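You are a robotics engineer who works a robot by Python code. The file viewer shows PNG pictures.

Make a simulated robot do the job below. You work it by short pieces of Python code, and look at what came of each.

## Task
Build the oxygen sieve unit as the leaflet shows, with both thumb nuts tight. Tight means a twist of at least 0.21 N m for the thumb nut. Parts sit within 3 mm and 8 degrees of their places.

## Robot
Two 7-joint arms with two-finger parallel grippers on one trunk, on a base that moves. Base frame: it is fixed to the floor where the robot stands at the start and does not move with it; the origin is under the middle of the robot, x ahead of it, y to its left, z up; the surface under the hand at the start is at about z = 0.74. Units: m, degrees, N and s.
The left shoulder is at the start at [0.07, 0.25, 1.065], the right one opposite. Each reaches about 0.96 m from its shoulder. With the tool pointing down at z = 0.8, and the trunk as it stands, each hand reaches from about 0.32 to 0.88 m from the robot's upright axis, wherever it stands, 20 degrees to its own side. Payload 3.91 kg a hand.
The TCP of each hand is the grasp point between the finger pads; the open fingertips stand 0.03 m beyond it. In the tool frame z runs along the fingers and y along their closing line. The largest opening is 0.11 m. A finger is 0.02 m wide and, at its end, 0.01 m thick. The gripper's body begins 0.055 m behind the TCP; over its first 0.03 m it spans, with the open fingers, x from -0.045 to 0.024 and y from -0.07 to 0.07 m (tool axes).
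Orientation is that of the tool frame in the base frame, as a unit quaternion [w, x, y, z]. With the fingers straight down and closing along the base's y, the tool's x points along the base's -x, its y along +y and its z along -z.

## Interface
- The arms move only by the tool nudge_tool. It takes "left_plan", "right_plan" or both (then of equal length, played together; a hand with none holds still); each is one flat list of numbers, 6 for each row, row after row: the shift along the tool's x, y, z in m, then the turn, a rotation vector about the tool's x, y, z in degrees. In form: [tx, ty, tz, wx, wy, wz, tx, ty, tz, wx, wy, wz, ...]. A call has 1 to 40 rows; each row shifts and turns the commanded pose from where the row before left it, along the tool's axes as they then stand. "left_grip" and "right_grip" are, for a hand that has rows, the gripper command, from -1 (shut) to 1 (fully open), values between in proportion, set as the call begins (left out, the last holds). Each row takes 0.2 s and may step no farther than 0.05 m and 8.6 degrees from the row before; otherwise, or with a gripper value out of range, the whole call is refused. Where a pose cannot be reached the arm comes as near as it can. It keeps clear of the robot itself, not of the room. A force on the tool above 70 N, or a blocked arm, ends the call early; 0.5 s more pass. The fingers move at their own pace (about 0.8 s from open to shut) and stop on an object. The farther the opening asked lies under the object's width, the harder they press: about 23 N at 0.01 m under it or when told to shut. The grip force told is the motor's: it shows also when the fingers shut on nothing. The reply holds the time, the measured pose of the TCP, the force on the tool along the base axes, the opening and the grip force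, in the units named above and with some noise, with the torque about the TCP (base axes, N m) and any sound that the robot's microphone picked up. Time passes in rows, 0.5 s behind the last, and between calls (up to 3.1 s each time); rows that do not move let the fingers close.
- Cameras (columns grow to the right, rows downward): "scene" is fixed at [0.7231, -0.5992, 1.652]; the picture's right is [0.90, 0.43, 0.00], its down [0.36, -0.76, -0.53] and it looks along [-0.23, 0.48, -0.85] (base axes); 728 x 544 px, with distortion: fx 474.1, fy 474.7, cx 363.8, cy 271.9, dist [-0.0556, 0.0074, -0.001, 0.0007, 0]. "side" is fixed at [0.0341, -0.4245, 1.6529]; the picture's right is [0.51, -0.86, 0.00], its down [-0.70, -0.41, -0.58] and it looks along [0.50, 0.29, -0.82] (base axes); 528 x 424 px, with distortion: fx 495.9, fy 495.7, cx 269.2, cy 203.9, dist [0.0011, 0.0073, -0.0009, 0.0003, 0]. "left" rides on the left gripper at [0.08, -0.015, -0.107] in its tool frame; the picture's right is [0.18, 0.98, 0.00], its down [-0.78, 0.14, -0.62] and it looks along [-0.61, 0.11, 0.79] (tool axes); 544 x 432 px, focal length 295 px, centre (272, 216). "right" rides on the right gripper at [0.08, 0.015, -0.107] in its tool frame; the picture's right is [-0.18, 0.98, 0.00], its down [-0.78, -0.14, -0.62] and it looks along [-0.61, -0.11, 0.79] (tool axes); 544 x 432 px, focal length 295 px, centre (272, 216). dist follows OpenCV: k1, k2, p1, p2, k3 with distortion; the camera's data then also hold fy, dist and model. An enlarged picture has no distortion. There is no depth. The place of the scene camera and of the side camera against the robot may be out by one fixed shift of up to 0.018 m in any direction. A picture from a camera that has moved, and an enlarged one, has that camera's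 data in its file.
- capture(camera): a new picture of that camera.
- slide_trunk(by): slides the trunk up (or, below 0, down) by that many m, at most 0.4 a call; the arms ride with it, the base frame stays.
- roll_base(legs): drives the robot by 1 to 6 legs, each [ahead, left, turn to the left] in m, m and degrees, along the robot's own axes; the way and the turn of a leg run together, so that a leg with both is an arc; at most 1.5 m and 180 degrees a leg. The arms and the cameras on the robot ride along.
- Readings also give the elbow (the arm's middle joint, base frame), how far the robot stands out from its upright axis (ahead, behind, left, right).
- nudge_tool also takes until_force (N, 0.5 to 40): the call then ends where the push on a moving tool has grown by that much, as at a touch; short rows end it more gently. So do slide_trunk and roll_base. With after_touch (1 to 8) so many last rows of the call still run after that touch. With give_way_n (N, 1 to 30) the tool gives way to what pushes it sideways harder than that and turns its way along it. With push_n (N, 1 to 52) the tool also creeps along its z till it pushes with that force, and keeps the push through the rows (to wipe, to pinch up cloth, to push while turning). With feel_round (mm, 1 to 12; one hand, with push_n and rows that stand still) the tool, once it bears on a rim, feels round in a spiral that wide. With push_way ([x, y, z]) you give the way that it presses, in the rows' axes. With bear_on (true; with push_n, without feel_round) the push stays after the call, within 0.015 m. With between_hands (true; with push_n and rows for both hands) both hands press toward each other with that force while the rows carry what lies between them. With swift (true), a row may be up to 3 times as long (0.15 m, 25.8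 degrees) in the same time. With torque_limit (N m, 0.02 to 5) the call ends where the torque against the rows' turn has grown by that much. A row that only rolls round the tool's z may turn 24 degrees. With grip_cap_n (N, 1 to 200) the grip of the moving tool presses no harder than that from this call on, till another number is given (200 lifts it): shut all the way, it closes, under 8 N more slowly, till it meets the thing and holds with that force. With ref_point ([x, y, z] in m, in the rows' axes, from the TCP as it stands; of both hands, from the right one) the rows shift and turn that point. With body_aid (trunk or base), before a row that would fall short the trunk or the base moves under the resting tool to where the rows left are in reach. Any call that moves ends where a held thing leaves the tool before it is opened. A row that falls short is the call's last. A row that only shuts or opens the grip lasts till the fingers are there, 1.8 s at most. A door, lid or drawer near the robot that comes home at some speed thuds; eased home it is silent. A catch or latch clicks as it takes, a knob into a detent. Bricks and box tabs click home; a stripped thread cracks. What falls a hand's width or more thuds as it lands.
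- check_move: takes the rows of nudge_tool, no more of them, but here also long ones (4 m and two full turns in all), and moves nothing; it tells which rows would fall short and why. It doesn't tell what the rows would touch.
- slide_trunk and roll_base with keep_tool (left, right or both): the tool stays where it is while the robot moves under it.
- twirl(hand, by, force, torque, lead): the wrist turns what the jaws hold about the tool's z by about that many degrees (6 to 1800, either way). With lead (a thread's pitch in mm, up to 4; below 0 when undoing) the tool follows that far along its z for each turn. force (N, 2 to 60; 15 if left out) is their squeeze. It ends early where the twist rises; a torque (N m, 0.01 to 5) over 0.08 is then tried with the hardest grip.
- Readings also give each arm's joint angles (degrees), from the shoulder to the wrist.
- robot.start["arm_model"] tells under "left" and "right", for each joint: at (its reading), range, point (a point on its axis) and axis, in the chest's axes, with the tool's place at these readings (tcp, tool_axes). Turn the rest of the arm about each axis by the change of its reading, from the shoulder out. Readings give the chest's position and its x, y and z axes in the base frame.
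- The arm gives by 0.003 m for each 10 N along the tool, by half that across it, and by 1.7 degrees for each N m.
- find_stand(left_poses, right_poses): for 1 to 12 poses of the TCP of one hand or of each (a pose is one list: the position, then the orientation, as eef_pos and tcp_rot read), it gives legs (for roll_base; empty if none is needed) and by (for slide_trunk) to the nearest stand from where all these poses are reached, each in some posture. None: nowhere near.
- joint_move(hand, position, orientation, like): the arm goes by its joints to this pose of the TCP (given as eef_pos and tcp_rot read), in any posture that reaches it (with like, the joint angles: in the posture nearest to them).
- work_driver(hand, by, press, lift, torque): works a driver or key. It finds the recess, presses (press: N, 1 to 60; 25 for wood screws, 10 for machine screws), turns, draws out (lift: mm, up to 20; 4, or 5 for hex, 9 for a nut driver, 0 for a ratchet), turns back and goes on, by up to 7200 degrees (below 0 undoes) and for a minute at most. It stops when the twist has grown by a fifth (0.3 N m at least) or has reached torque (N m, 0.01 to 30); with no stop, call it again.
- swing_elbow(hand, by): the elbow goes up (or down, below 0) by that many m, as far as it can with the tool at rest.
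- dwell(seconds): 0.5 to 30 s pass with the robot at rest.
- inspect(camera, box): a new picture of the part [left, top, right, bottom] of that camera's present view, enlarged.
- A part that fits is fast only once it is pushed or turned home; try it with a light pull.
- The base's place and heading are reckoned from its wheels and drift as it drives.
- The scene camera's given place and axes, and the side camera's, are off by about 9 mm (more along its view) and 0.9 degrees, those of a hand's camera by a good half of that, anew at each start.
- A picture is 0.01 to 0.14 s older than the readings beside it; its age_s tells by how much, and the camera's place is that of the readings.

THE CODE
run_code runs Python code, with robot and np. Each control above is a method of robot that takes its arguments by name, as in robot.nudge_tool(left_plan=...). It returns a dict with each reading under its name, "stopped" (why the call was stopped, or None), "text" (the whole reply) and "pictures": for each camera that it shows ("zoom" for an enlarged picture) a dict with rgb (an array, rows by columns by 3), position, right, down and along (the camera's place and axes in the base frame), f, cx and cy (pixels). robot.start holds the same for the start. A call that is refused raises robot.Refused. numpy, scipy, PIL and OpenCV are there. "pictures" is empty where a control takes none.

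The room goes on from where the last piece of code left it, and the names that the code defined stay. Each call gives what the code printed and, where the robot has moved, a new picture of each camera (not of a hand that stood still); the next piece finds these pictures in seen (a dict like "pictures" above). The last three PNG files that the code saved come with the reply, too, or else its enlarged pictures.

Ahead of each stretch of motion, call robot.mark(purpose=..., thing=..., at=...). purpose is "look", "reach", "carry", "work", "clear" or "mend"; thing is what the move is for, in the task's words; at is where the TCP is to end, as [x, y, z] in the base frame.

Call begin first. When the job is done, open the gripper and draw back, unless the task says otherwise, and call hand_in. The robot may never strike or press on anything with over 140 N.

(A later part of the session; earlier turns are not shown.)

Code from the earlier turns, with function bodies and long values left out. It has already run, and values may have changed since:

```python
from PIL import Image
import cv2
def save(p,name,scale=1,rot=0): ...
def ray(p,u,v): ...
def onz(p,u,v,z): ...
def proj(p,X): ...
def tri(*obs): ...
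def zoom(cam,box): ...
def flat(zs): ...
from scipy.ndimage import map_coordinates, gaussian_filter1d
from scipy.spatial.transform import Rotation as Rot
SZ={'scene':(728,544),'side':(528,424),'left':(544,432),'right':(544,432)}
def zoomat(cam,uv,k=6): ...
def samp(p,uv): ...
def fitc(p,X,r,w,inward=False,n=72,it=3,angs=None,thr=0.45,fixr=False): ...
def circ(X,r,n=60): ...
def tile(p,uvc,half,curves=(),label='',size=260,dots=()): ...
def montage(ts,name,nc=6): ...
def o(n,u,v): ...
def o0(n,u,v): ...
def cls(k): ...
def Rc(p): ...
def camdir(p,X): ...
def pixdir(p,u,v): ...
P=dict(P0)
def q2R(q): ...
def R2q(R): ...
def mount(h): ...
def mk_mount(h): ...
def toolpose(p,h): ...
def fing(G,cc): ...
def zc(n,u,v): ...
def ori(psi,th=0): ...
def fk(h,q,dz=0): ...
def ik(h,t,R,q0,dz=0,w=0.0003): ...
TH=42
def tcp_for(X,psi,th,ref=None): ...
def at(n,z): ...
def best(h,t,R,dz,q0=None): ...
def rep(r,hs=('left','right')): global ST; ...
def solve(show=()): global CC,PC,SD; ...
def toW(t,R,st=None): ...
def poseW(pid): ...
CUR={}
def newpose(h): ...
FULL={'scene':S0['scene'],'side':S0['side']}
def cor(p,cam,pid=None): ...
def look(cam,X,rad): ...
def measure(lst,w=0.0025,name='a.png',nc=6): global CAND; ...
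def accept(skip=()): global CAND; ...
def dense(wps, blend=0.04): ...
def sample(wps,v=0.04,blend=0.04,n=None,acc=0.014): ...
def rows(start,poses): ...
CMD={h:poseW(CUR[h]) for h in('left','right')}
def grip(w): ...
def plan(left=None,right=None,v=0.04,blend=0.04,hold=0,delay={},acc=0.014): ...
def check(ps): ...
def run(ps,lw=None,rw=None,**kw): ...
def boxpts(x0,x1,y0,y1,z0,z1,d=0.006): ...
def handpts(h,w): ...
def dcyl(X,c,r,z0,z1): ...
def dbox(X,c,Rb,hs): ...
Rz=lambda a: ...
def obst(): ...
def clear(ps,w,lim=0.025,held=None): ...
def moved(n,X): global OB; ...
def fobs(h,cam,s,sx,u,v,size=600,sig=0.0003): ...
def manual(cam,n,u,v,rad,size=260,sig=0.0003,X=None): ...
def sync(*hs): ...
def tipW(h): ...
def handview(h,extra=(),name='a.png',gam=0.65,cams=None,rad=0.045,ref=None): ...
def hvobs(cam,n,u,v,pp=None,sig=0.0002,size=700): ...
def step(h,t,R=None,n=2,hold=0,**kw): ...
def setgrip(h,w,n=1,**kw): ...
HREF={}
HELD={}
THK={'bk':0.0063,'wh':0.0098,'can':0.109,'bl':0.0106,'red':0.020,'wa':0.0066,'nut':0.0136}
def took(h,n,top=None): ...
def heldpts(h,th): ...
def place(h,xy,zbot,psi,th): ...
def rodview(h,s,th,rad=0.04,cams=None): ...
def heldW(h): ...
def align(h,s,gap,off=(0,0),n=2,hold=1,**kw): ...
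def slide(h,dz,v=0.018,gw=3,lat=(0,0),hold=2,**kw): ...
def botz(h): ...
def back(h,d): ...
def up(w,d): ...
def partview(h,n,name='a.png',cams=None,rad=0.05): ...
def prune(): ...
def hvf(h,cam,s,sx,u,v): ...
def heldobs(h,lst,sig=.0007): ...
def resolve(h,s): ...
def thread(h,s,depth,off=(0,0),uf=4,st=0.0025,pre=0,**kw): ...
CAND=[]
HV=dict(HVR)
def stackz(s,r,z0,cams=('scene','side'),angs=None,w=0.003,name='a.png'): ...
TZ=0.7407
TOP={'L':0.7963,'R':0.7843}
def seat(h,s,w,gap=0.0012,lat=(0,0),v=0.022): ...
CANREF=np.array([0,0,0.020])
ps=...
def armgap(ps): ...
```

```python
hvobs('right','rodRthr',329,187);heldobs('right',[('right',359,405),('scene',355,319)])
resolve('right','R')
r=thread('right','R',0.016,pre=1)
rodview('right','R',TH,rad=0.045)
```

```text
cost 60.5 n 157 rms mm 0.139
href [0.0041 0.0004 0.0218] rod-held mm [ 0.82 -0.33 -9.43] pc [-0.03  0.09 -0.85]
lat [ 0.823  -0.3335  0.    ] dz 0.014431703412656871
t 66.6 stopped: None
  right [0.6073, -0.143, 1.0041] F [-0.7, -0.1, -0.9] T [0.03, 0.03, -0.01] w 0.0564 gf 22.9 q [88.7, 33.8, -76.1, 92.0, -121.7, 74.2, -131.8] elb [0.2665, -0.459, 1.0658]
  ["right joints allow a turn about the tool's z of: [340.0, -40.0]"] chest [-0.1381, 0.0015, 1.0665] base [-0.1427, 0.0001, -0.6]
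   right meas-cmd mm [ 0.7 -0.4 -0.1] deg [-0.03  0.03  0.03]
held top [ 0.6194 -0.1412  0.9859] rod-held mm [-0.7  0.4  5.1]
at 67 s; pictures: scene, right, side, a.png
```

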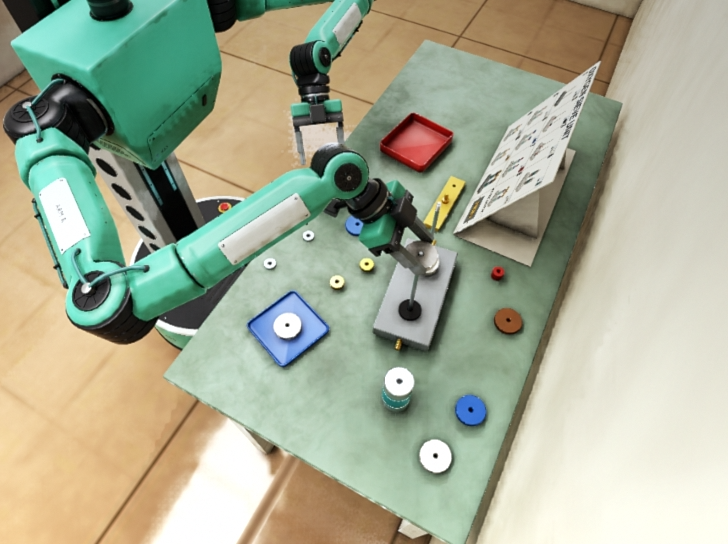

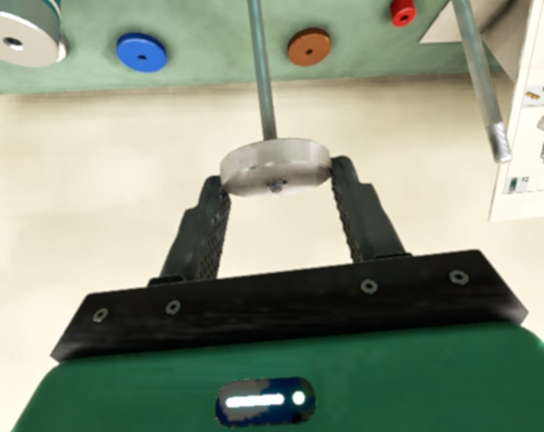

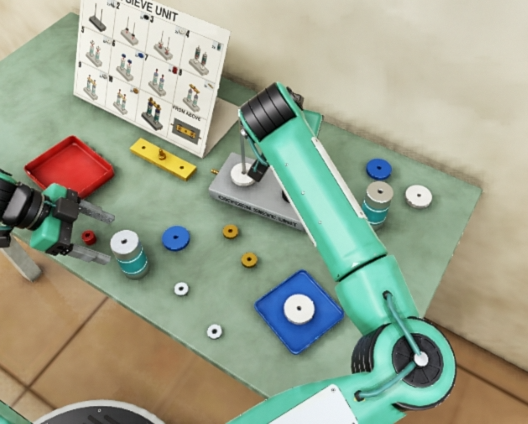

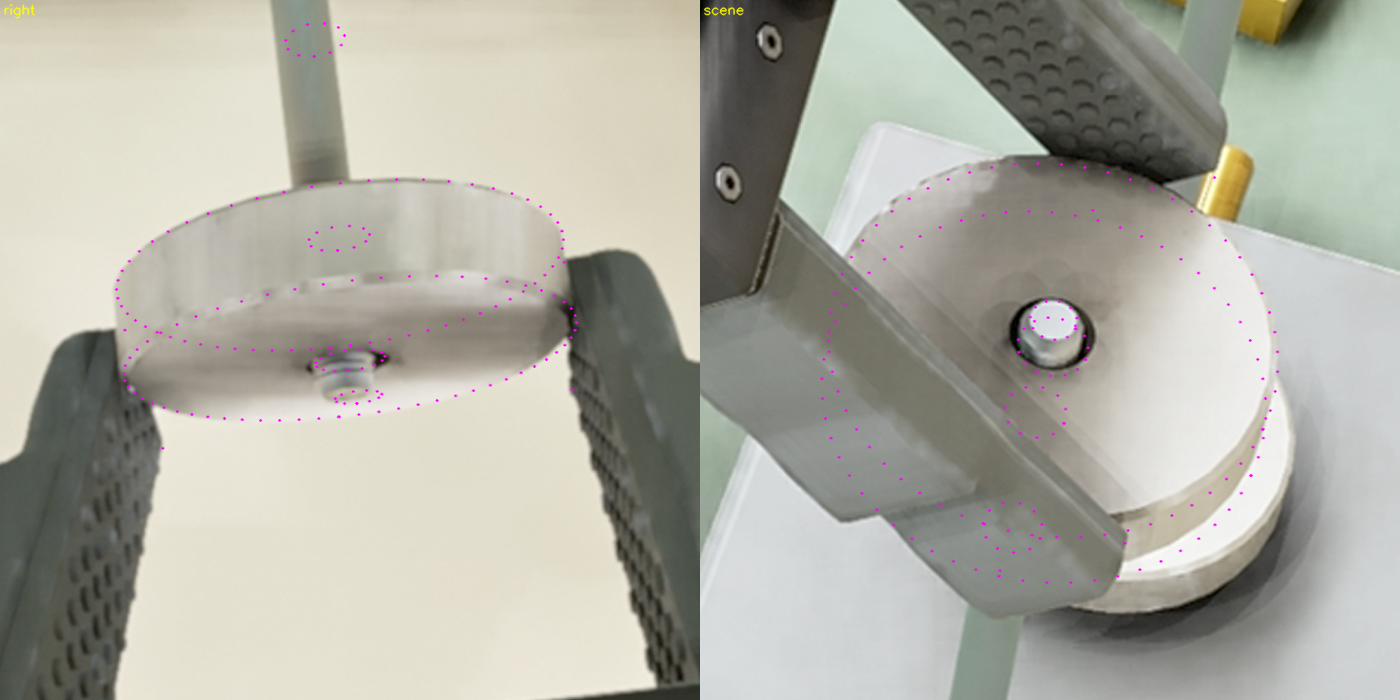

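```python
seat('right','R',0.078,gap=0.0012)
newpose('left')
measure([('left','canL'),('side','canL'),('left','wa1'),('left','wa2'),('left','blL'),('scene','canR')],name='b.png')
```

```text
clear right ['fing-rodR 23.8', 'fing-stackR 2.3', 'fing-base 11.2', 'body-rodR 14.1']
t 69.8 stopped: None
  right [0.6063, -0.1434, 0.8157] F [-0.9, 0.4, -0.1] T [0.03, -0.01, 0.0] w 0.0564 gf 22.9 q [74.0, 34.2, -83.1, 90.9, -136.8, 60.4, -124.7] elb [0.2541, -0.4594, 0.9764]
  ["right joints allow a turn about the tool's z of: [330.0, -90.0]"] chest [-0.1381, 0.0015, 1.0665] base [-0.1427, 0.0001, -0.6]
   right meas-cmd mm [-0.3 -0.4  0.4] deg [-0.02 -0.07  0.09]
gap 0.0017439088916378909 [-0.0003 -0.0004 -0.194 ]
t 70.4 stopped: None
  right [0.6066, -0.1429, 0.8146] F [0.0, -0.2, -0.4] T [-0.01, -0.01, -0.02] w 0.0782 gf 0.0 q [74.0, 34.1, -83.1, 90.9, -136.8, 60.5, -124.7] elb [0.2541, -0.4594, 0.9764]
  ["right joints allow a turn about the tool's z of: [330.0, -90.0]"] chest [-0.1381, 0.0015, 1.0665] base [-0.1427, 0.0001, -0.6]
   right meas-cmd mm [-1.2  0.4  0.2] deg [-0.08 -0.02  0.09]
0 left canL d [-0.11 -0.4 ] rh 6.14 0.06 ro 25.11 0.09 o-h [-0.02  0.04]
1 side canL d [0.04 0.09] rh 6.05 0.04 ro 24.99 0.05 o-h [ 0.   -0.02]
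2 left wa1 d [-0.45 -1.04] rh 5.61 0.03 ro 13.07 0.04 o-h [-0.03 -0.02]
3 left wa2 d [-0.76 -2.04] rh 5.63 0.05 ro 13.09 0.06 o-h [-0.   -0.02]
4 left blL d [-0.39 -0.47] rh 5.77 0.05 ro 27.74 0.11 o-h [0.09 0.17]
5 scene canR d [0.01 0.02] rh 6.03 0.03 ro 24.98 0.04 o-h [-0.02 -0.02]
at 70 s; pictures: scene, right, side, a.png, b.png
```

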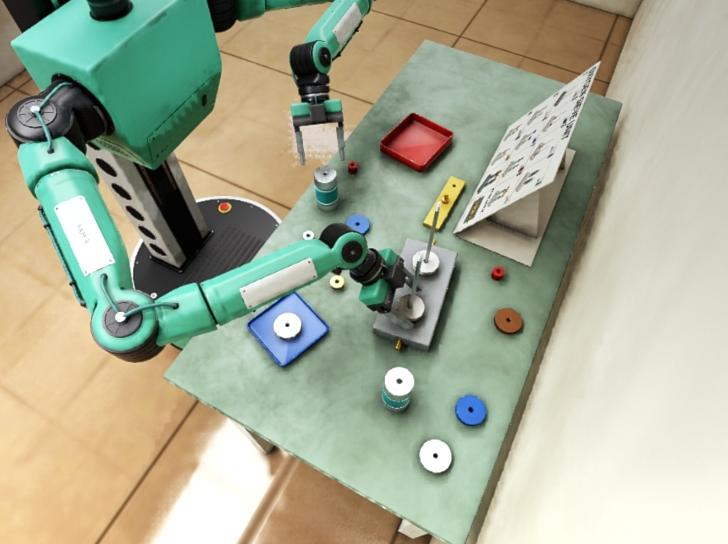

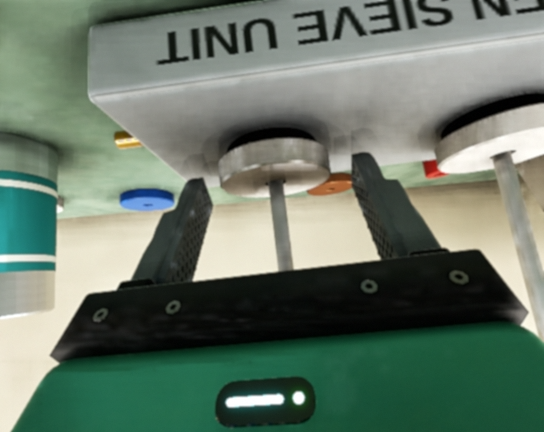

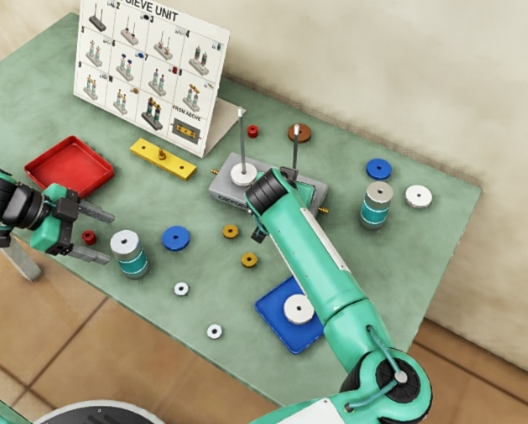

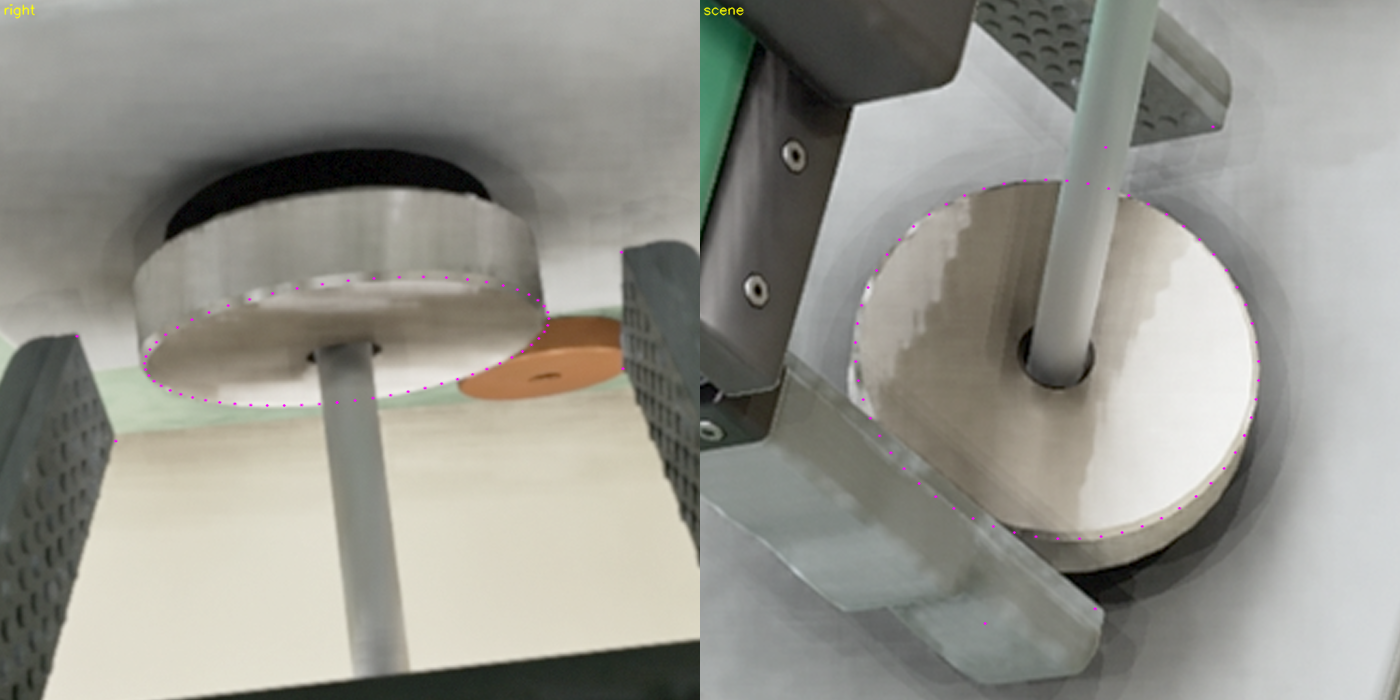

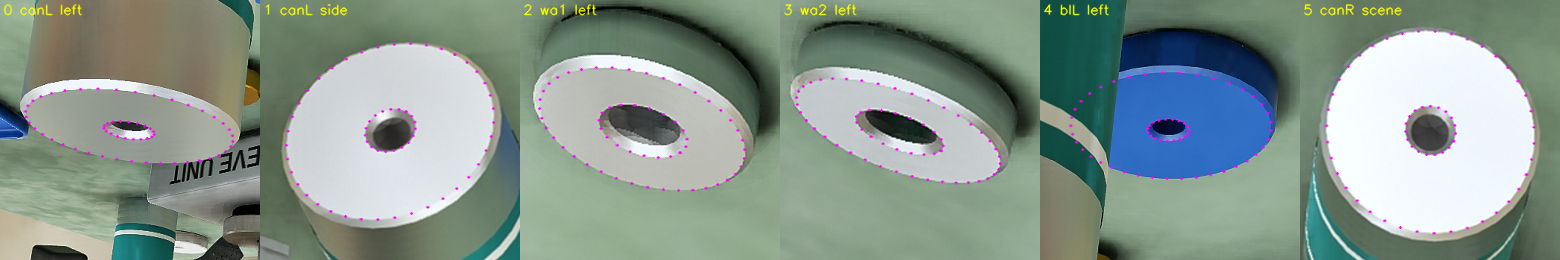

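```python
accept(skip=(1,5));prune();solve()
sync('left')
gL=tcp_for(at('canL',0.816),-55,TH,CANREF);gR=tcp_for(at('canR',0.816),8,TH,CANREF)
hR=(gR[0]-gR[1][:,2]*0.045+[0,0,0.02],gR[1])
ps=plan(right=[back('right',.085),(hR[0]+[-.04,.03,.012],hR[1]),hR],blend=.04,hold=1)
pl=plan(left=[(gL[0]-gL[1][:,2]*0.02,gL[1]),gL],v=0.016,acc=.006,hold=1)['left']
n=max(len(pl),len(ps['right']));ps={'left':pl+[pl[-1]]*(n-len(pl)),'right':ps['right']+[ps['right'][-1]]*(n-len(ps['right']))}
clear(ps,.078)
robot.mark(purpose='reach',thing='canisters',at=gL[0].tolist())
r=run(ps)
handview('left',[circ(P['canL'],.025),circ(P['canL'],.006,16)],cams=('left','scene','side'),rad=0.06,ref=CMD['left'][1].T@(at('canL',.83)-CMD['left'][0]));HVL=dict(HV)
a=zoom('side',[72,5,160,75]);b=zoom('side',[140,20,228,90]);c=zoom('side',[72,60,160,130]);d=zoom('side',[135,80,223,150])
Image.fromarray(np.vstack([np.hstack([a['rgb'],b['rgb']]),np.hstack([c['rgb'],d['rgb']])])).resize((1584,1272),Image.LANCZOS).save('b.png')
```

```text
cost 62.1 n 161 rms mm 0.138
clear left ['fing-canL 11.9']
clear right ['fing-canR 21.8', 'fing-stackR 8.6', 'fing-base 11.2', 'body-rodR 14.1']
t 73.5 stopped: None
  left [0.3102, 0.0688, 0.8313] F [0.4, 0.2, 0.4] T [0.02, 0.02, -0.03] w 0.0776 gf 0.0 q [74.7, 49.9, -92.0, 135.7, -133.2, 53.1, -139.0] elb [0.1928, 0.5435, 0.9965]
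  right [0.6199, -0.3181, 0.8847] F [-0.4, -1.1, -0.2] T [-0.01, -0.03, 0.0] w 0.0782 gf 0.0 q [78.3, 50.7, -78.7, 90.2, -121.3, 56.7, -142.8] elb [0.1886, -0.5471, 1.0186]
  ["left joints allow a turn about the tool's z of: [90.0, -360.0]", "right joints allow a turn about the tool's z of: [360.0, -30.0]"] chest [-0.1381, -0.0002, 1.0675] base [-0.1427, 0.0001, -0.6]
   left meas-cmd mm [ 0.2 -1.5  0.9] deg [-0.09 -0.14  0.04]
   right meas-cmd mm [ 0.2  0.2 -0.5] deg [-0.02  0.25 -0.11]
at 74 s; pictures: scene, right, left, side, b.png
```

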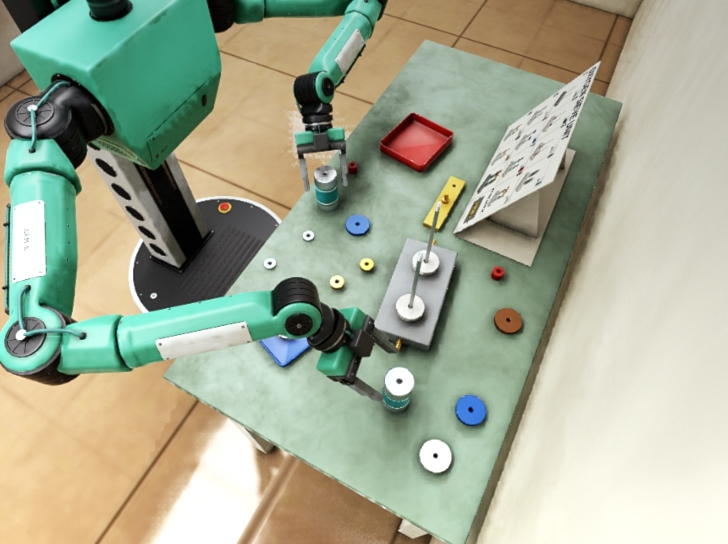

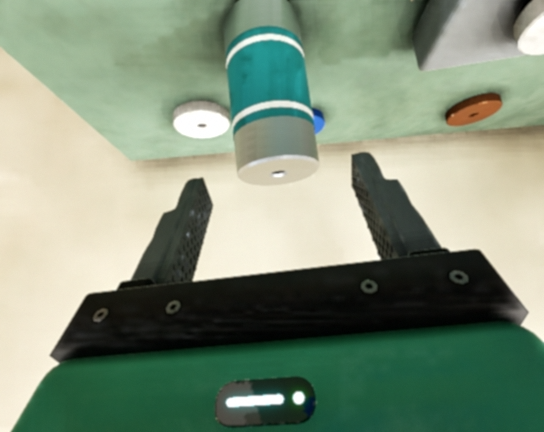

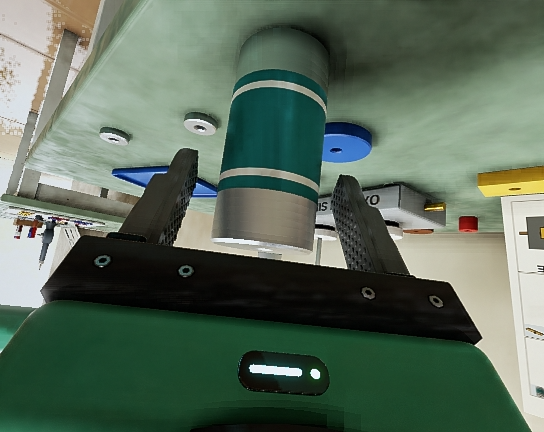

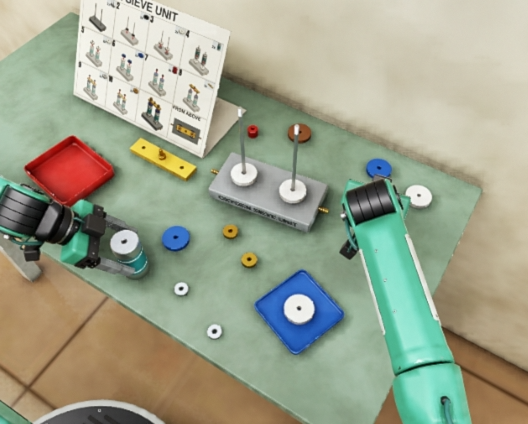

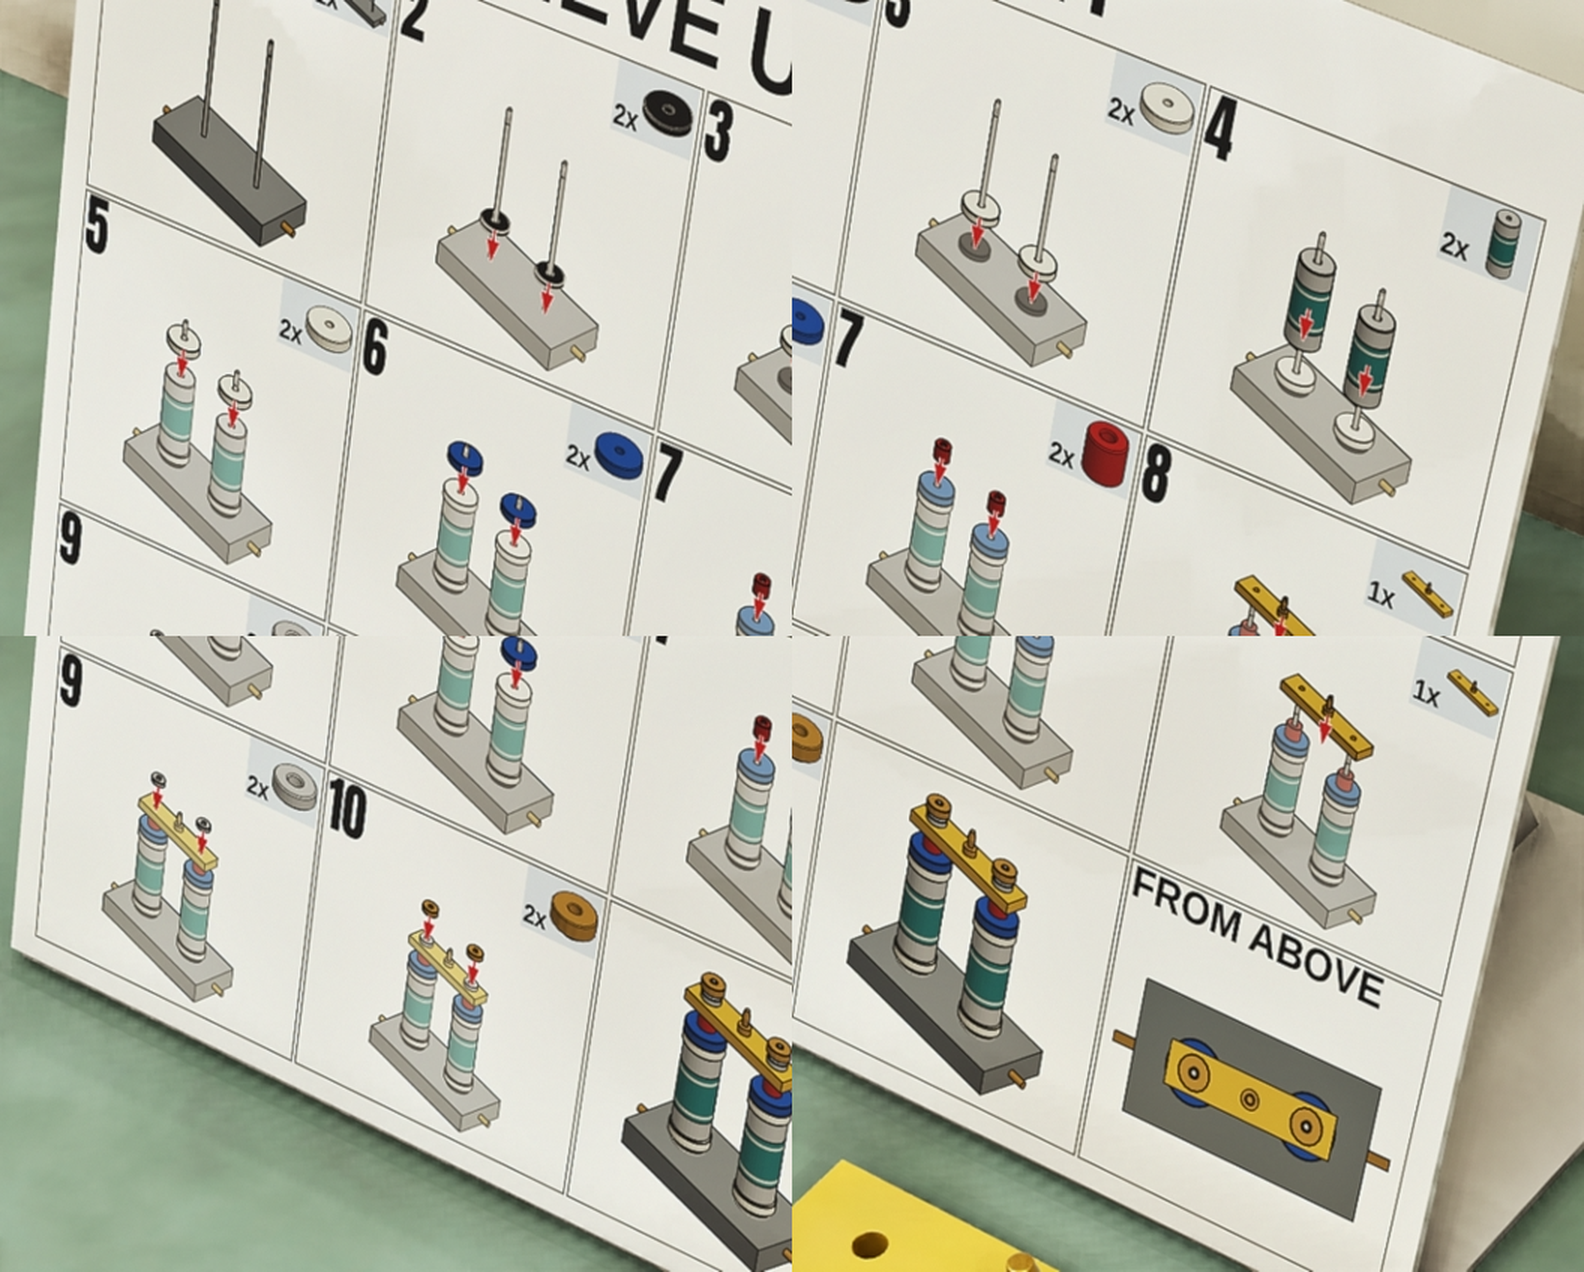

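```python
measure([('right','canR'),('right','whF'),('scene','canR')],nc=3);print(CAND[0][:2]);accept(skip=(1,2));prune();solve()
sync('right')
pr=plan(right=[(gR[0]-gR[1][:,2]*0.02,gR[1]),gR],v=0.016,acc=.006,hold=1)['right']
ps={'left':[CMD['left']]*len(pr),'right':pr};clear({'right':pr},.078)
robot.mark(purpose='reach',thing='canisters',at=gR[0].tolist())
r=run(ps,lw=0.0)
handview('left',[circ(P['canL'],.025),circ(P['canL'],.006,16),circ(at('canL',TZ+.001),.026)],cams=('left','scene','side'),rad=0.07,ref=CMD['left'][1].T@(at('canL',.80)-CMD['left'][0]));HVL=dict(HV)
handview('right',[circ(P['canR'],.025),circ(P['canR'],.006,16),circ(at('canR',TZ+.001),.026)],name='b.png',cams=('right','scene'),rad=0.07,ref=CMD['right'][1].T@(at('canR',.80)-CMD['right'][0]))
```

```text
0 right canR d [-2.82 -0.84] rh 5.92 0.08 ro 24.31 0.12 o-h [-0.12 -0.04]
1 right whF d [-1.72 -0.32] rh 4.18 0.16 ro 28.94 0.15 o-h [0.07 0.01]
2 scene canR d [-0.    0.02] rh 6.03 0.03 ro 24.98 0.04 o-h [-0.01 -0.02]
('canR', 'right')
cost 63.4 n 162 rms mm 0.139
clear right ['fing-canR 12.1']
t 75.2 stopped: None
  left [0.3106, 0.069, 0.8315] F [0.4, -0.6, 3.3] T [-0.07, -0.07, 0.01] w 0.0526 gf 22.9 q [74.8, 50.0, -91.9, 135.6, -132.7, 52.9, -139.2] elb [0.1932, 0.5441, 0.9983]
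  right [0.6491, -0.3129, 0.832] F [0.0, -0.2, 0.3] T [-0.02, 0.01, 0.01] w 0.0782 gf 0.0 q [74.8, 46.2, -79.9, 82.3, -123.4, 51.2, -144.2] elb [0.2077, -0.5257, 0.9942]
  ["left joints allow a turn about the tool's z of: [90.0, -360.0]", "right joints allow a turn about the tool's z of: [360.0, -30.0]"] chest [-0.1379, -0.0002, 1.0675] base [-0.1427, 0.0001, -0.6]
   left meas-cmd mm [ 0.6 -1.2  1.2] deg [-0.19  0.09  0.03]
   right meas-cmd mm [-0.9  2.1  0.6] deg [ 0.03  0.11 -0.05]
at 75 s; pictures: scene, right, left, side, b.png
```

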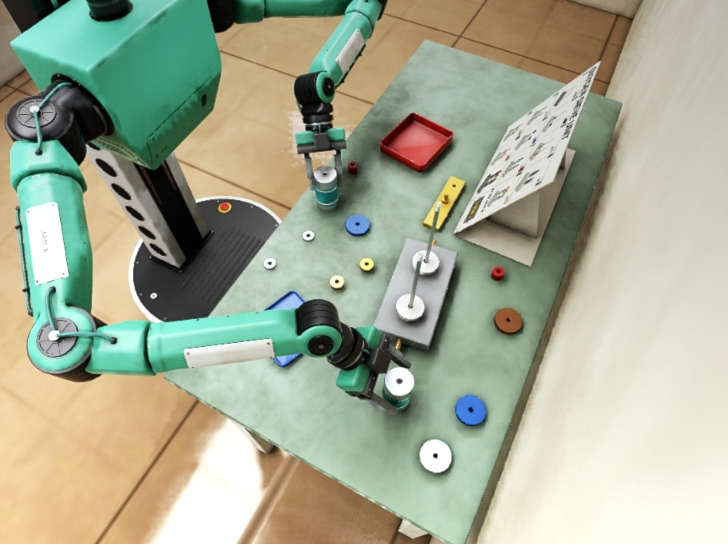

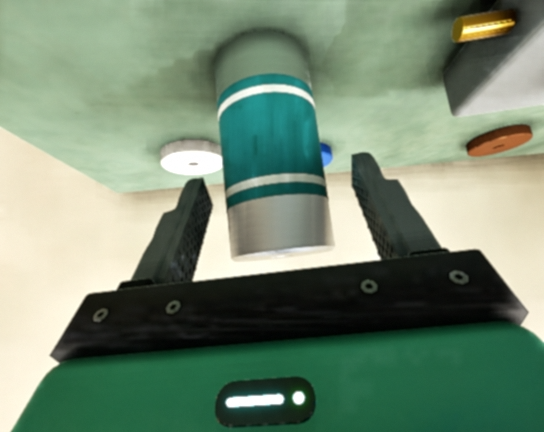

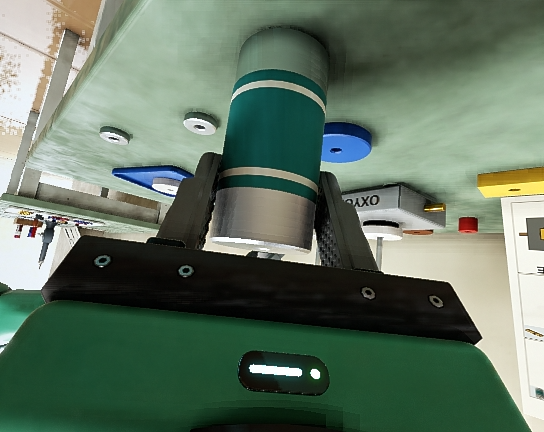

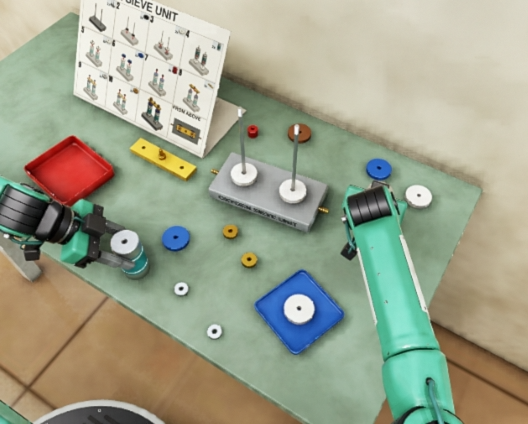

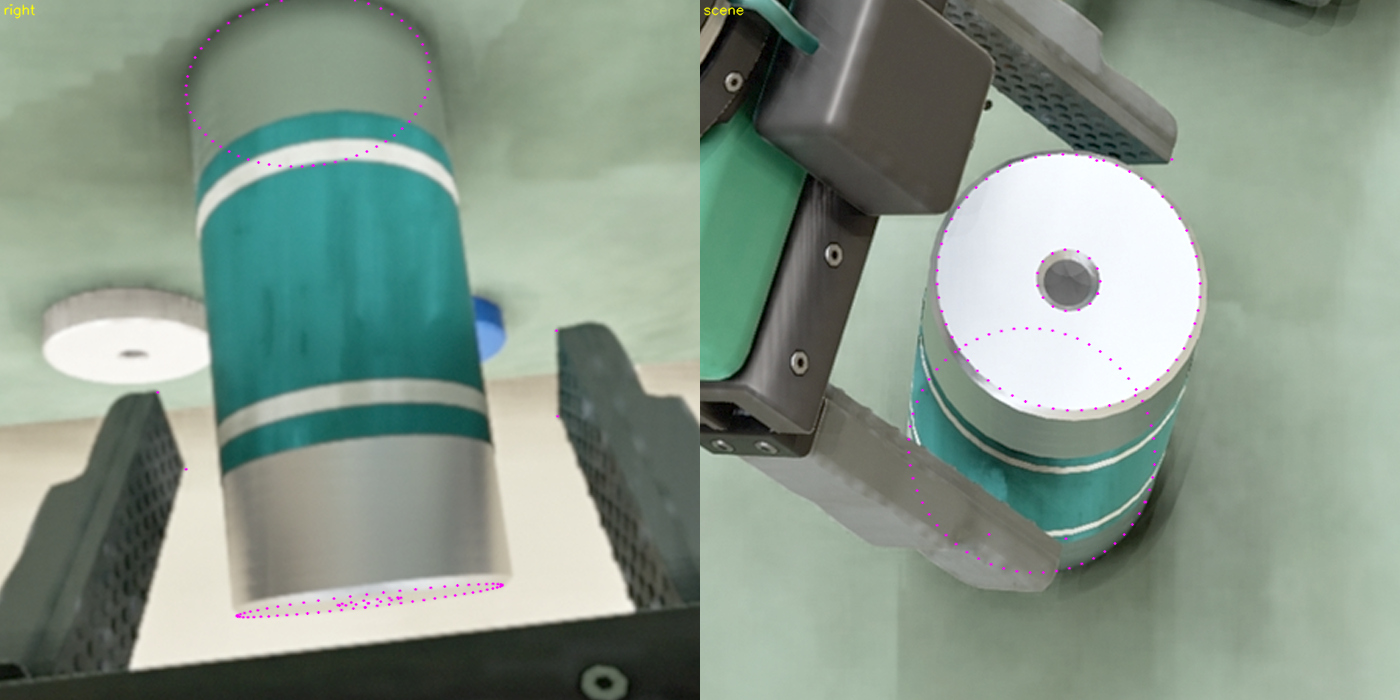

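View /workdir/runs/start0/a.png

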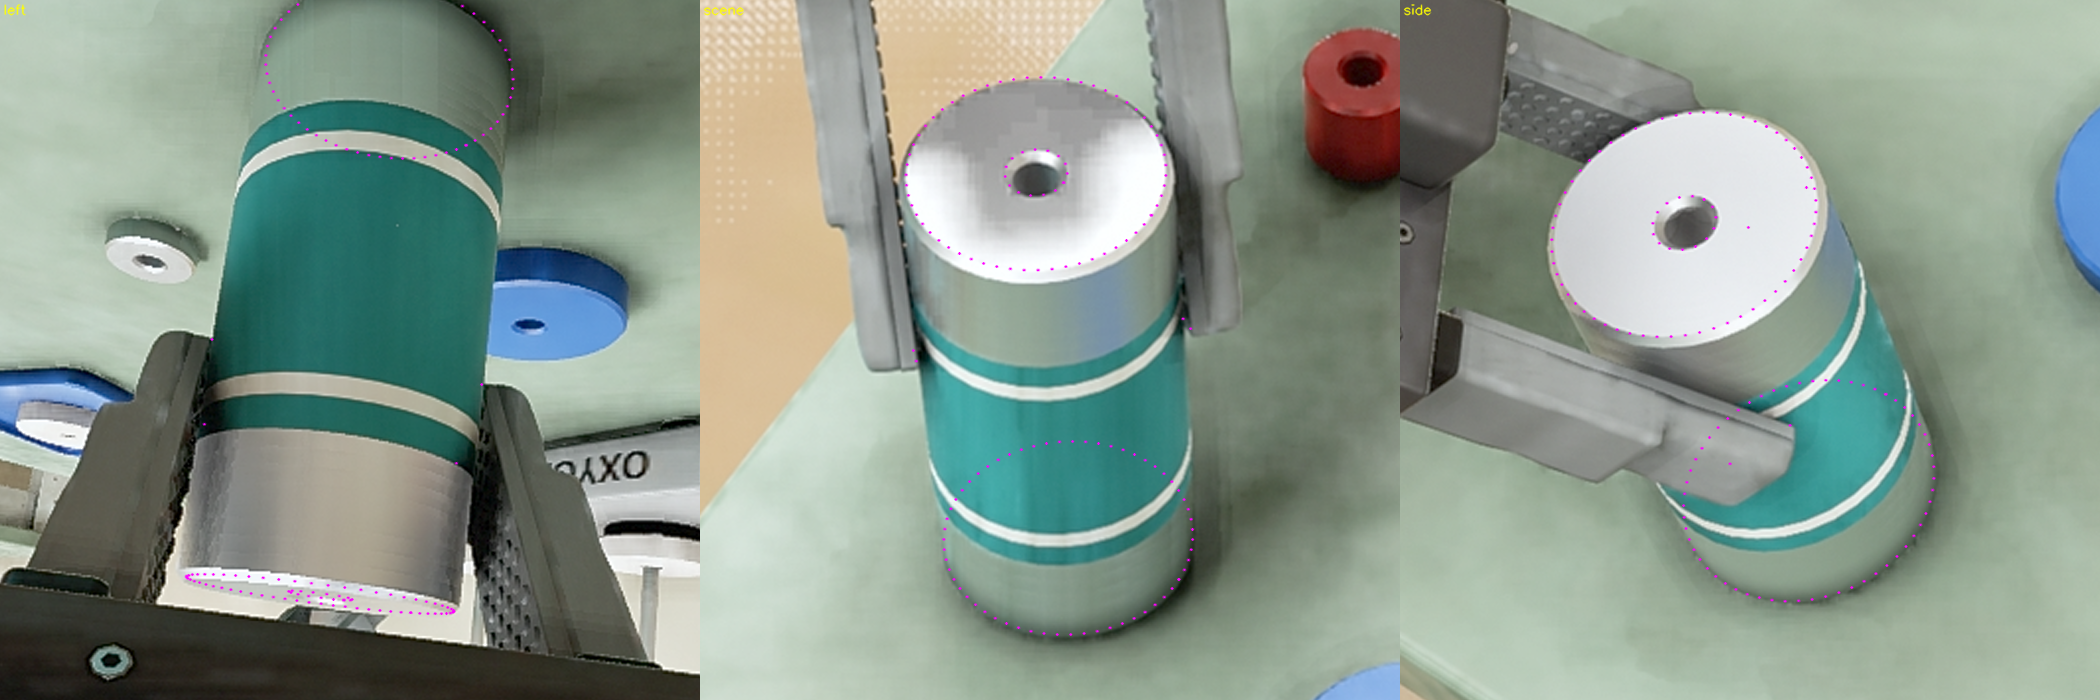

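```python
HV=dict(HVL);hvobs('left','canL',322,598);hvf('left','side',-1,-1,392,428)
prune();solve()
took('left','canL');sync('left')
t,R=poseW(CUR['left']);AX={'left':R.T@[0,0,1.]}
c0=CMD['left'];e=place('left',P['rodLtop'],P['rodLtop'][2]+.010,-25,TH)
# keep the canister's own axis upright
def upright(h,R):
    a=R@AX[h];v=np.cross(a,[0,0,1.]);return Rot.from_rotvec(v).as_matrix()@R
def placeR(h,xy,zbot,R): return (np.array([xy[0],xy[1],zbot+THK[cls(HELD[h])]])-R@HREF[h],R)
e=placeR('left',P['rodLtop'],P['rodLtop'][2]+.010,upright('left',ori(-25,TH)))
ps=plan(left=[up(c0,.10),(e[0]+[-.11,.04,.022],upright('left',ori(-31,TH))),up(e,.022),up(e,.008)],blend=[.06,.08,.02],v=0.036)
pl=ps['left']+[up(e,.004),e,e,e]
tr=CMD['right'];pr=[(tr[0]+[0.0005,-.0012,0],tr[1])]*len(pl)
ps={'left':pl,'right':pr};clear({'left':pl},.053,held=heldpts('left',TH));check(ps)
robot.mark(purpose='carry',thing='canister',at=placeR('left',P['rodLtop'],TOP['L'],e[1])[0].tolist())
r=run(ps)
rodview('left','L',TH,rad=0.085,cams=('left','scene','side'))
```

```text
cost 64.0 n 164 rms mm 0.139
held top in tool [-0.0216  0.     -0.0059]
clear left ['held-table -0.3', 'held-rodL 24.5']
rows [21, 21] every row is in reach
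t 80.2 stopped: None
  left [0.5946, -0.0229, 1.0914] F [-0.7, -0.3, -2.3] T [0.05, 0.01, -0.05] w 0.0526 gf 22.5 q [102.2, 18.1, -82.6, 81.4, -107.6, 70.2, -138.0] elb [0.3056, 0.3555, 1.1519]
  right [0.6495, -0.3157, 0.8312] F [0.2, -0.1, -0.5] T [0.0, -0.01, 0.01] w 0.0782 gf 0.0 q [74.8, 46.4, -79.9, 82.3, -123.3, 51.0, -144.4] elb [0.2095, -0.5305, 0.9957]
  ["left joints allow a turn about the tool's z of: [30.0, -340.0]", "right joints allow a turn about the tool's z of: [360.0, -30.0]"] chest [-0.1372, -0.0021, 1.0683] base [-0.1427, 0.0001, -0.6]
   left meas-cmd mm [-1.2 -0.7  0.2] deg [ 0.19  0.03 -0.17]
   right meas-cmd mm [0.2 1.1 0.3] deg [-0.09  0.14 -0.07]
held top [ 0.6059 -0.0259  1.1112] rod-held mm [   1.2    0.8 -120.2]
at 80 s; pictures: scene, left, side
```

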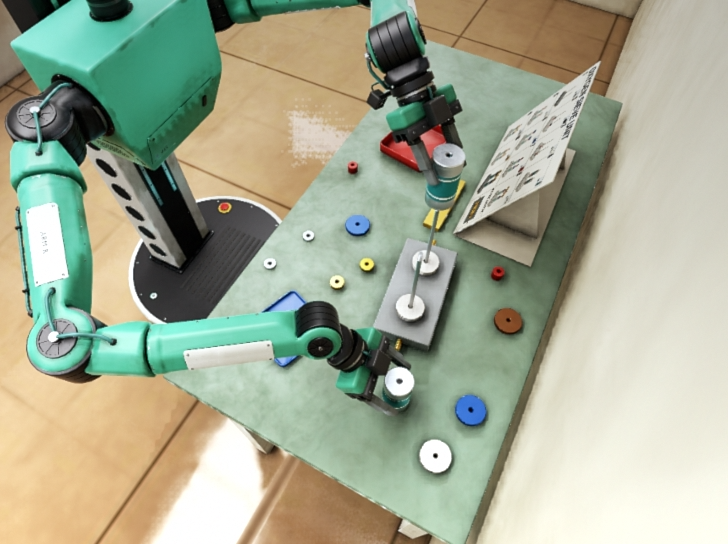

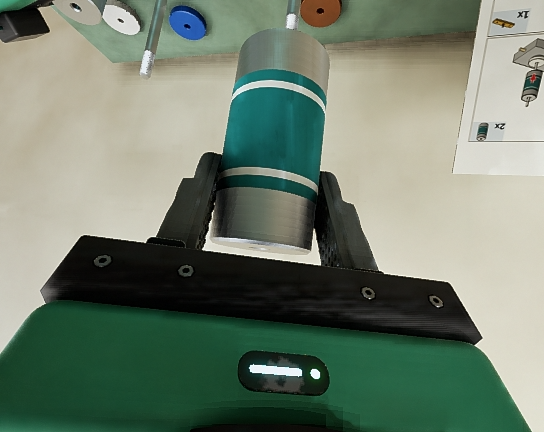

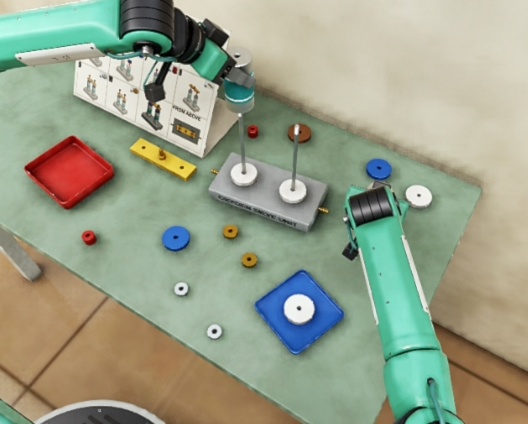

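```python
def rectv(cam,c,z0,z1,hw=0.036,res=0.0001,reps=2):
    X=np.array([c[0],c[1],(z0+z1)/2]);f=cor(FULL[cam],cam)
    v=np.r_[X[:2]-f['position'][:2],0];d=np.linalg.norm(v);v/=d;u=np.cross(v,[0,0,1.])
    a=np.arange(-hw,hw+1e-9,res);zz=np.arange(z1,z0,-res*2)
    G=np.array([c[0],c[1],0])+a[None,:,None]*u+zz[:,None,None]*np.array([0,0,1.])
    uv=proj(f,G[::20,::20].reshape(-1,3));lo=uv.min(0)-2;hi=uv.max(0)+2;w,h=SZ[cam]
    k=max(1,min(6,w/(hi[0]-lo[0]),h/(hi[1]-lo[1])));p=cor(zoomat(cam,(lo+hi)/2,k),cam)
    uv=proj(p,G.reshape(-1,3)).reshape(len(zz),len(a),2).astype(np.float32)
    im=cv2.remap(np.ascontiguousarray(p['rgb']),uv[...,0],uv[...,1],cv2.INTER_CUBIC)
    return dict(im=im,a=a,z=zz,u=u,d=d,cam=cam,o=f['position'])
def mid(Rv,za,zb,r,x0=0,w=0.002,tol=0.0005):
    m=(Rv['z']>=za)&(Rv['z']<=zb);a=Rv['a'];im=Rv['im'][m].astype(np.float32)
    g=np.linalg.norm(gaussian_filter1d(im,1.5,axis=1,order=1),axis=-1);g=np.median(g,0)
    re=r*Rv['d']/np.sqrt(Rv['d']**2-r*r);best=(-1,0,0)
    for rr in np.arange(re-tol,re+tol+1e-9,.00005):
        cs=np.arange(x0-w,x0+w,.00002);s=np.sqrt(np.interp(cs-rr,a,g)*np.interp(cs+rr,a,g));i=s.argmax()
        if s[i]>best[0]:best=(s[i],cs[i],rr)
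    Rv.setdefault('marks',[]).append((za,zb,best[1],best[2]))
    return best[1],best[2]*r/re,best[0]
def showrv(L,name='a.png'):
    ts=[]
    for Rv in L:
        im=Rv['im'].copy();res=Rv['a'][1]-Rv['a'][0]
        for za,zb,c,r in Rv.get('marks',[]):
            for zq in(za,zb):
                for x in(c-r,c+r):cv2.circle(im,(int(round((x-Rv['a'][0])/res)),int((Rv['z'][0]-zq)/res/2)),2,(255,0,255),-1)
        im[::8,len(Rv['a'])//2]=(255,0,0)
        for zq in np.arange(np.ceil(Rv['z'][-1]*100),Rv['z'][0]*100)/100:cv2.putText(im,'%.2f'%zq,(2,int((Rv['z'][0]-zq)/res/2)+4),0,.45,(255,255,0),1)
        ts.append(cv2.resize(im,(520,int(im.shape[0]*520/im.shape[1])),interpolation=cv2.INTER_AREA))
    Image.fromarray(np.hstack(ts)).save(name)
RV=[rectv(c,P['rodLtop'],0.90,1.13) for c in('left','scene','side')]
for Rv in RV:
    print(Rv['cam'],Rv['u'],'rod',np.array(mid(Rv,.93,.95,.004))*[1e3,1e3,1])
    for za in(1.002,1.015,1.03,1.045,1.06,1.08,1.095):print('   ',za,np.array(mid(Rv,za,za+.012,.0268,w=.003))*[1e3,1e3,1])
showrv(RV)
```

```text
left [-0.3332 -0.9428  0.    ] rod [-2.      3.5002  0.    ]
    1.002 [ 1.4    26.603  18.3568]
    1.015 [ 1.48   26.603  22.6454]
    1.03 [ 1.4    26.8985 31.7617]
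    1.045 [ 1.5    26.8985 35.7855]
    1.06 [ 1.5    27.0955 10.0751]
    1.08 [ 1.5    26.7015  9.3722]
    1.095 [ 2.06   27.1448 43.1086]
scene [ 0.9805  0.1965 -0.    ] rod [-0.04    3.95   33.0316]
    1.002 [-0.94   26.5003 17.457 ]
    1.015 [-1.14   26.3005 19.9364]
    1.03 [-0.92   26.7501 22.1366]
    1.045 [-1.32   27.0997  3.8761]
    1.06 [-1.22   26.9998  5.8501]
    1.08 [-0.52   26.3005  9.4718]
    1.095 [-0.98   26.5003 27.4976]
side [ 0.5631 -0.8264  0.    ] rod [-0.1     4.1     8.5775]
    1.002 [ 0.92   26.6002 10.5861]
    1.015 [ 0.98   26.6501 19.575 ]
    1.03 [ 0.96   26.9499  8.0047]
    1.045 [ 1.32   27.2996  2.6059]
    1.06 [ 1.26   26.5502  3.0588]
    1.08 [ 0.98   26.5002  4.8482]
    1.095 [ 1.22   26.3004  0.925 ]
at 80 s; pictures: a.png
```

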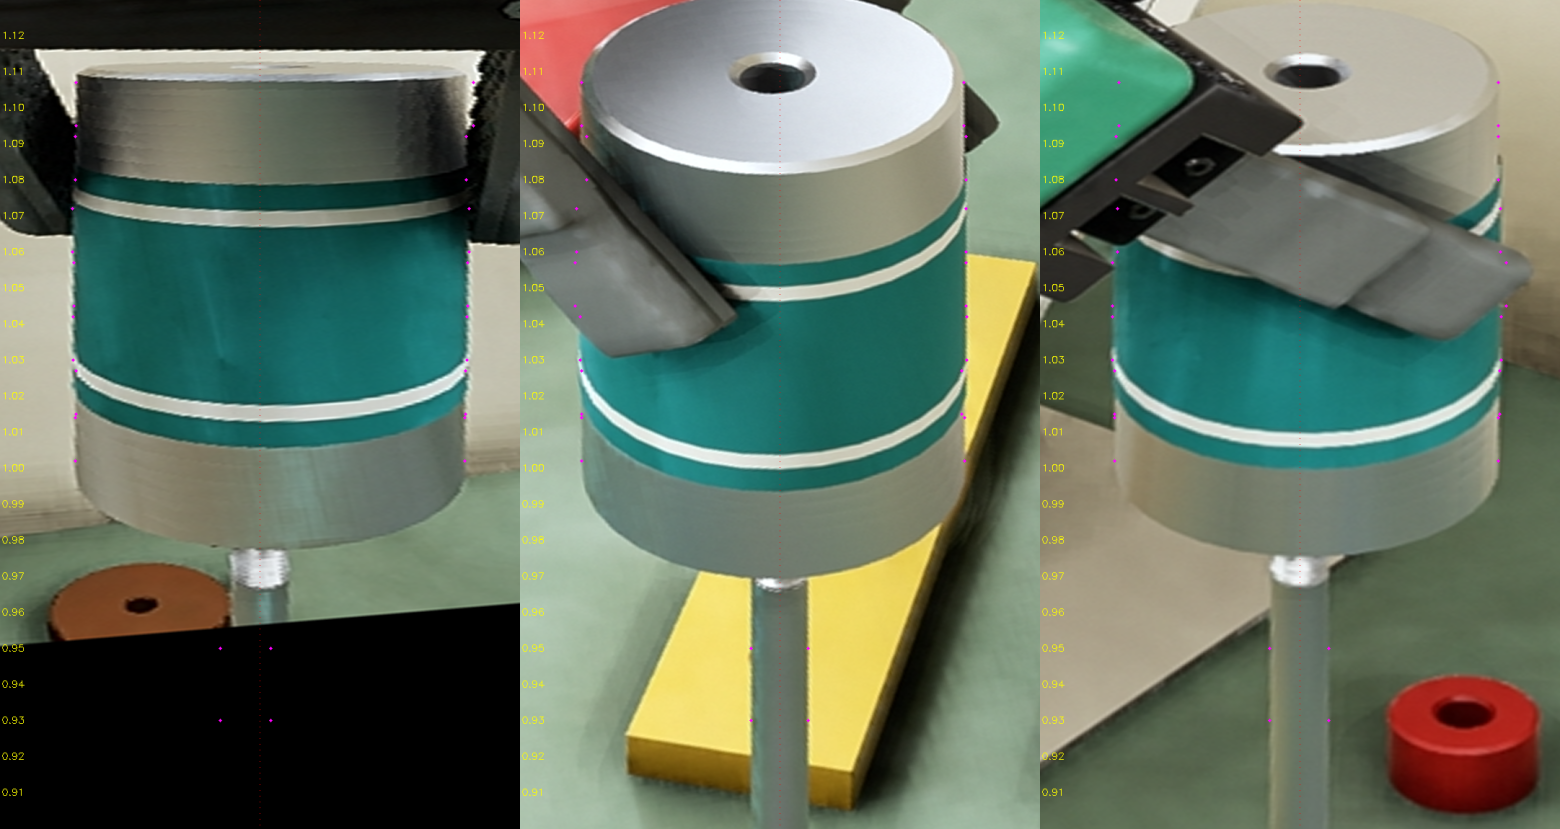

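```python
def offs(h,s,cams,zr,r,rodz=None,span=(0.93,1.05),show=True,w=.003):
    T=P['rod%stop'%s];L=[];A=[];b=[];H=heldW(h)
    for c in cams:
        Rv=rectv(c,T,*span);x0=np.dot(Rv['u'][:2],H[:2]-T[:2])
        rz=(rodz or {}).get(c,(.957,.966) if c in('left','right') else (.935,.95))
        m0=mid(Rv,*rz,.004,w=.0015) if rz else (0,0,0);m1=mid(Rv,*zr,r,x0=x0,w=w)
        print(' ',c,'rod %.2f r %.2f (%.0f) part %.2f r %.2f (%.0f) pred %.2f'%(m0[0]*1e3,m0[1]*1e3,m0[2],m1[0]*1e3,m1[1]*1e3,m1[2],x0*1e3))
        A.append(Rv['u'][:2]);b.append(m1[0]-m0[0]);L.append(Rv)
    d,*_=np.linalg.lstsq(np.array(A),np.array(b),rcond=None);print('part-rod mm',d*1e3,'res',(np.array(A)@d-b)*1e3,'gap',(botz(h)-T[2])*1e3)
    if show:showrv(L)
    return d
def shift(h,d,n=2,hold=1,**kw):
    sync(h);return step(h,CMD[h][0]+np.array(d),n=n,hold=hold,**kw)
r=shift('left',[.0005,.0011,-.0065])
d=offs('left','L',('left','scene','side'),(.998,1.012),.0266)
```

```text
t 80.8 stopped: None
  left [0.5945, -0.0197, 1.085] F [-0.8, 0.1, -3.0] T [-0.01, 0.01, -0.01] w 0.0526 gf 22.9 q [101.7, 18.3, -82.8, 81.7, -108.0, 69.8, -137.8] elb [0.3043, 0.3545, 1.1518]
  ["left joints allow a turn about the tool's z of: [30.0, -340.0]"] chest [-0.1371, -0.0021, 1.0683] base [-0.1427, 0.0001, -0.6]
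   left meas-cmd mm [-0.2  0.6  0.5] deg [-0.01 -0.03  0.06]
  left rod -0.60 r 4.00 (18) part -0.52 r 26.70 (23) pred -0.60
  scene rod -0.04 r 3.95 (31) part -0.03 r 26.40 (13) pred -0.73
  side rod -0.04 r 4.05 (10) part -0.12 r 26.50 (16) pred -1.34
part-rod mm [-0.0476 -0.0036] res [-0.0624 -0.055   0.0578] gap 4.204767977320389
at 81 s; pictures: scene, left, side, a.png
```

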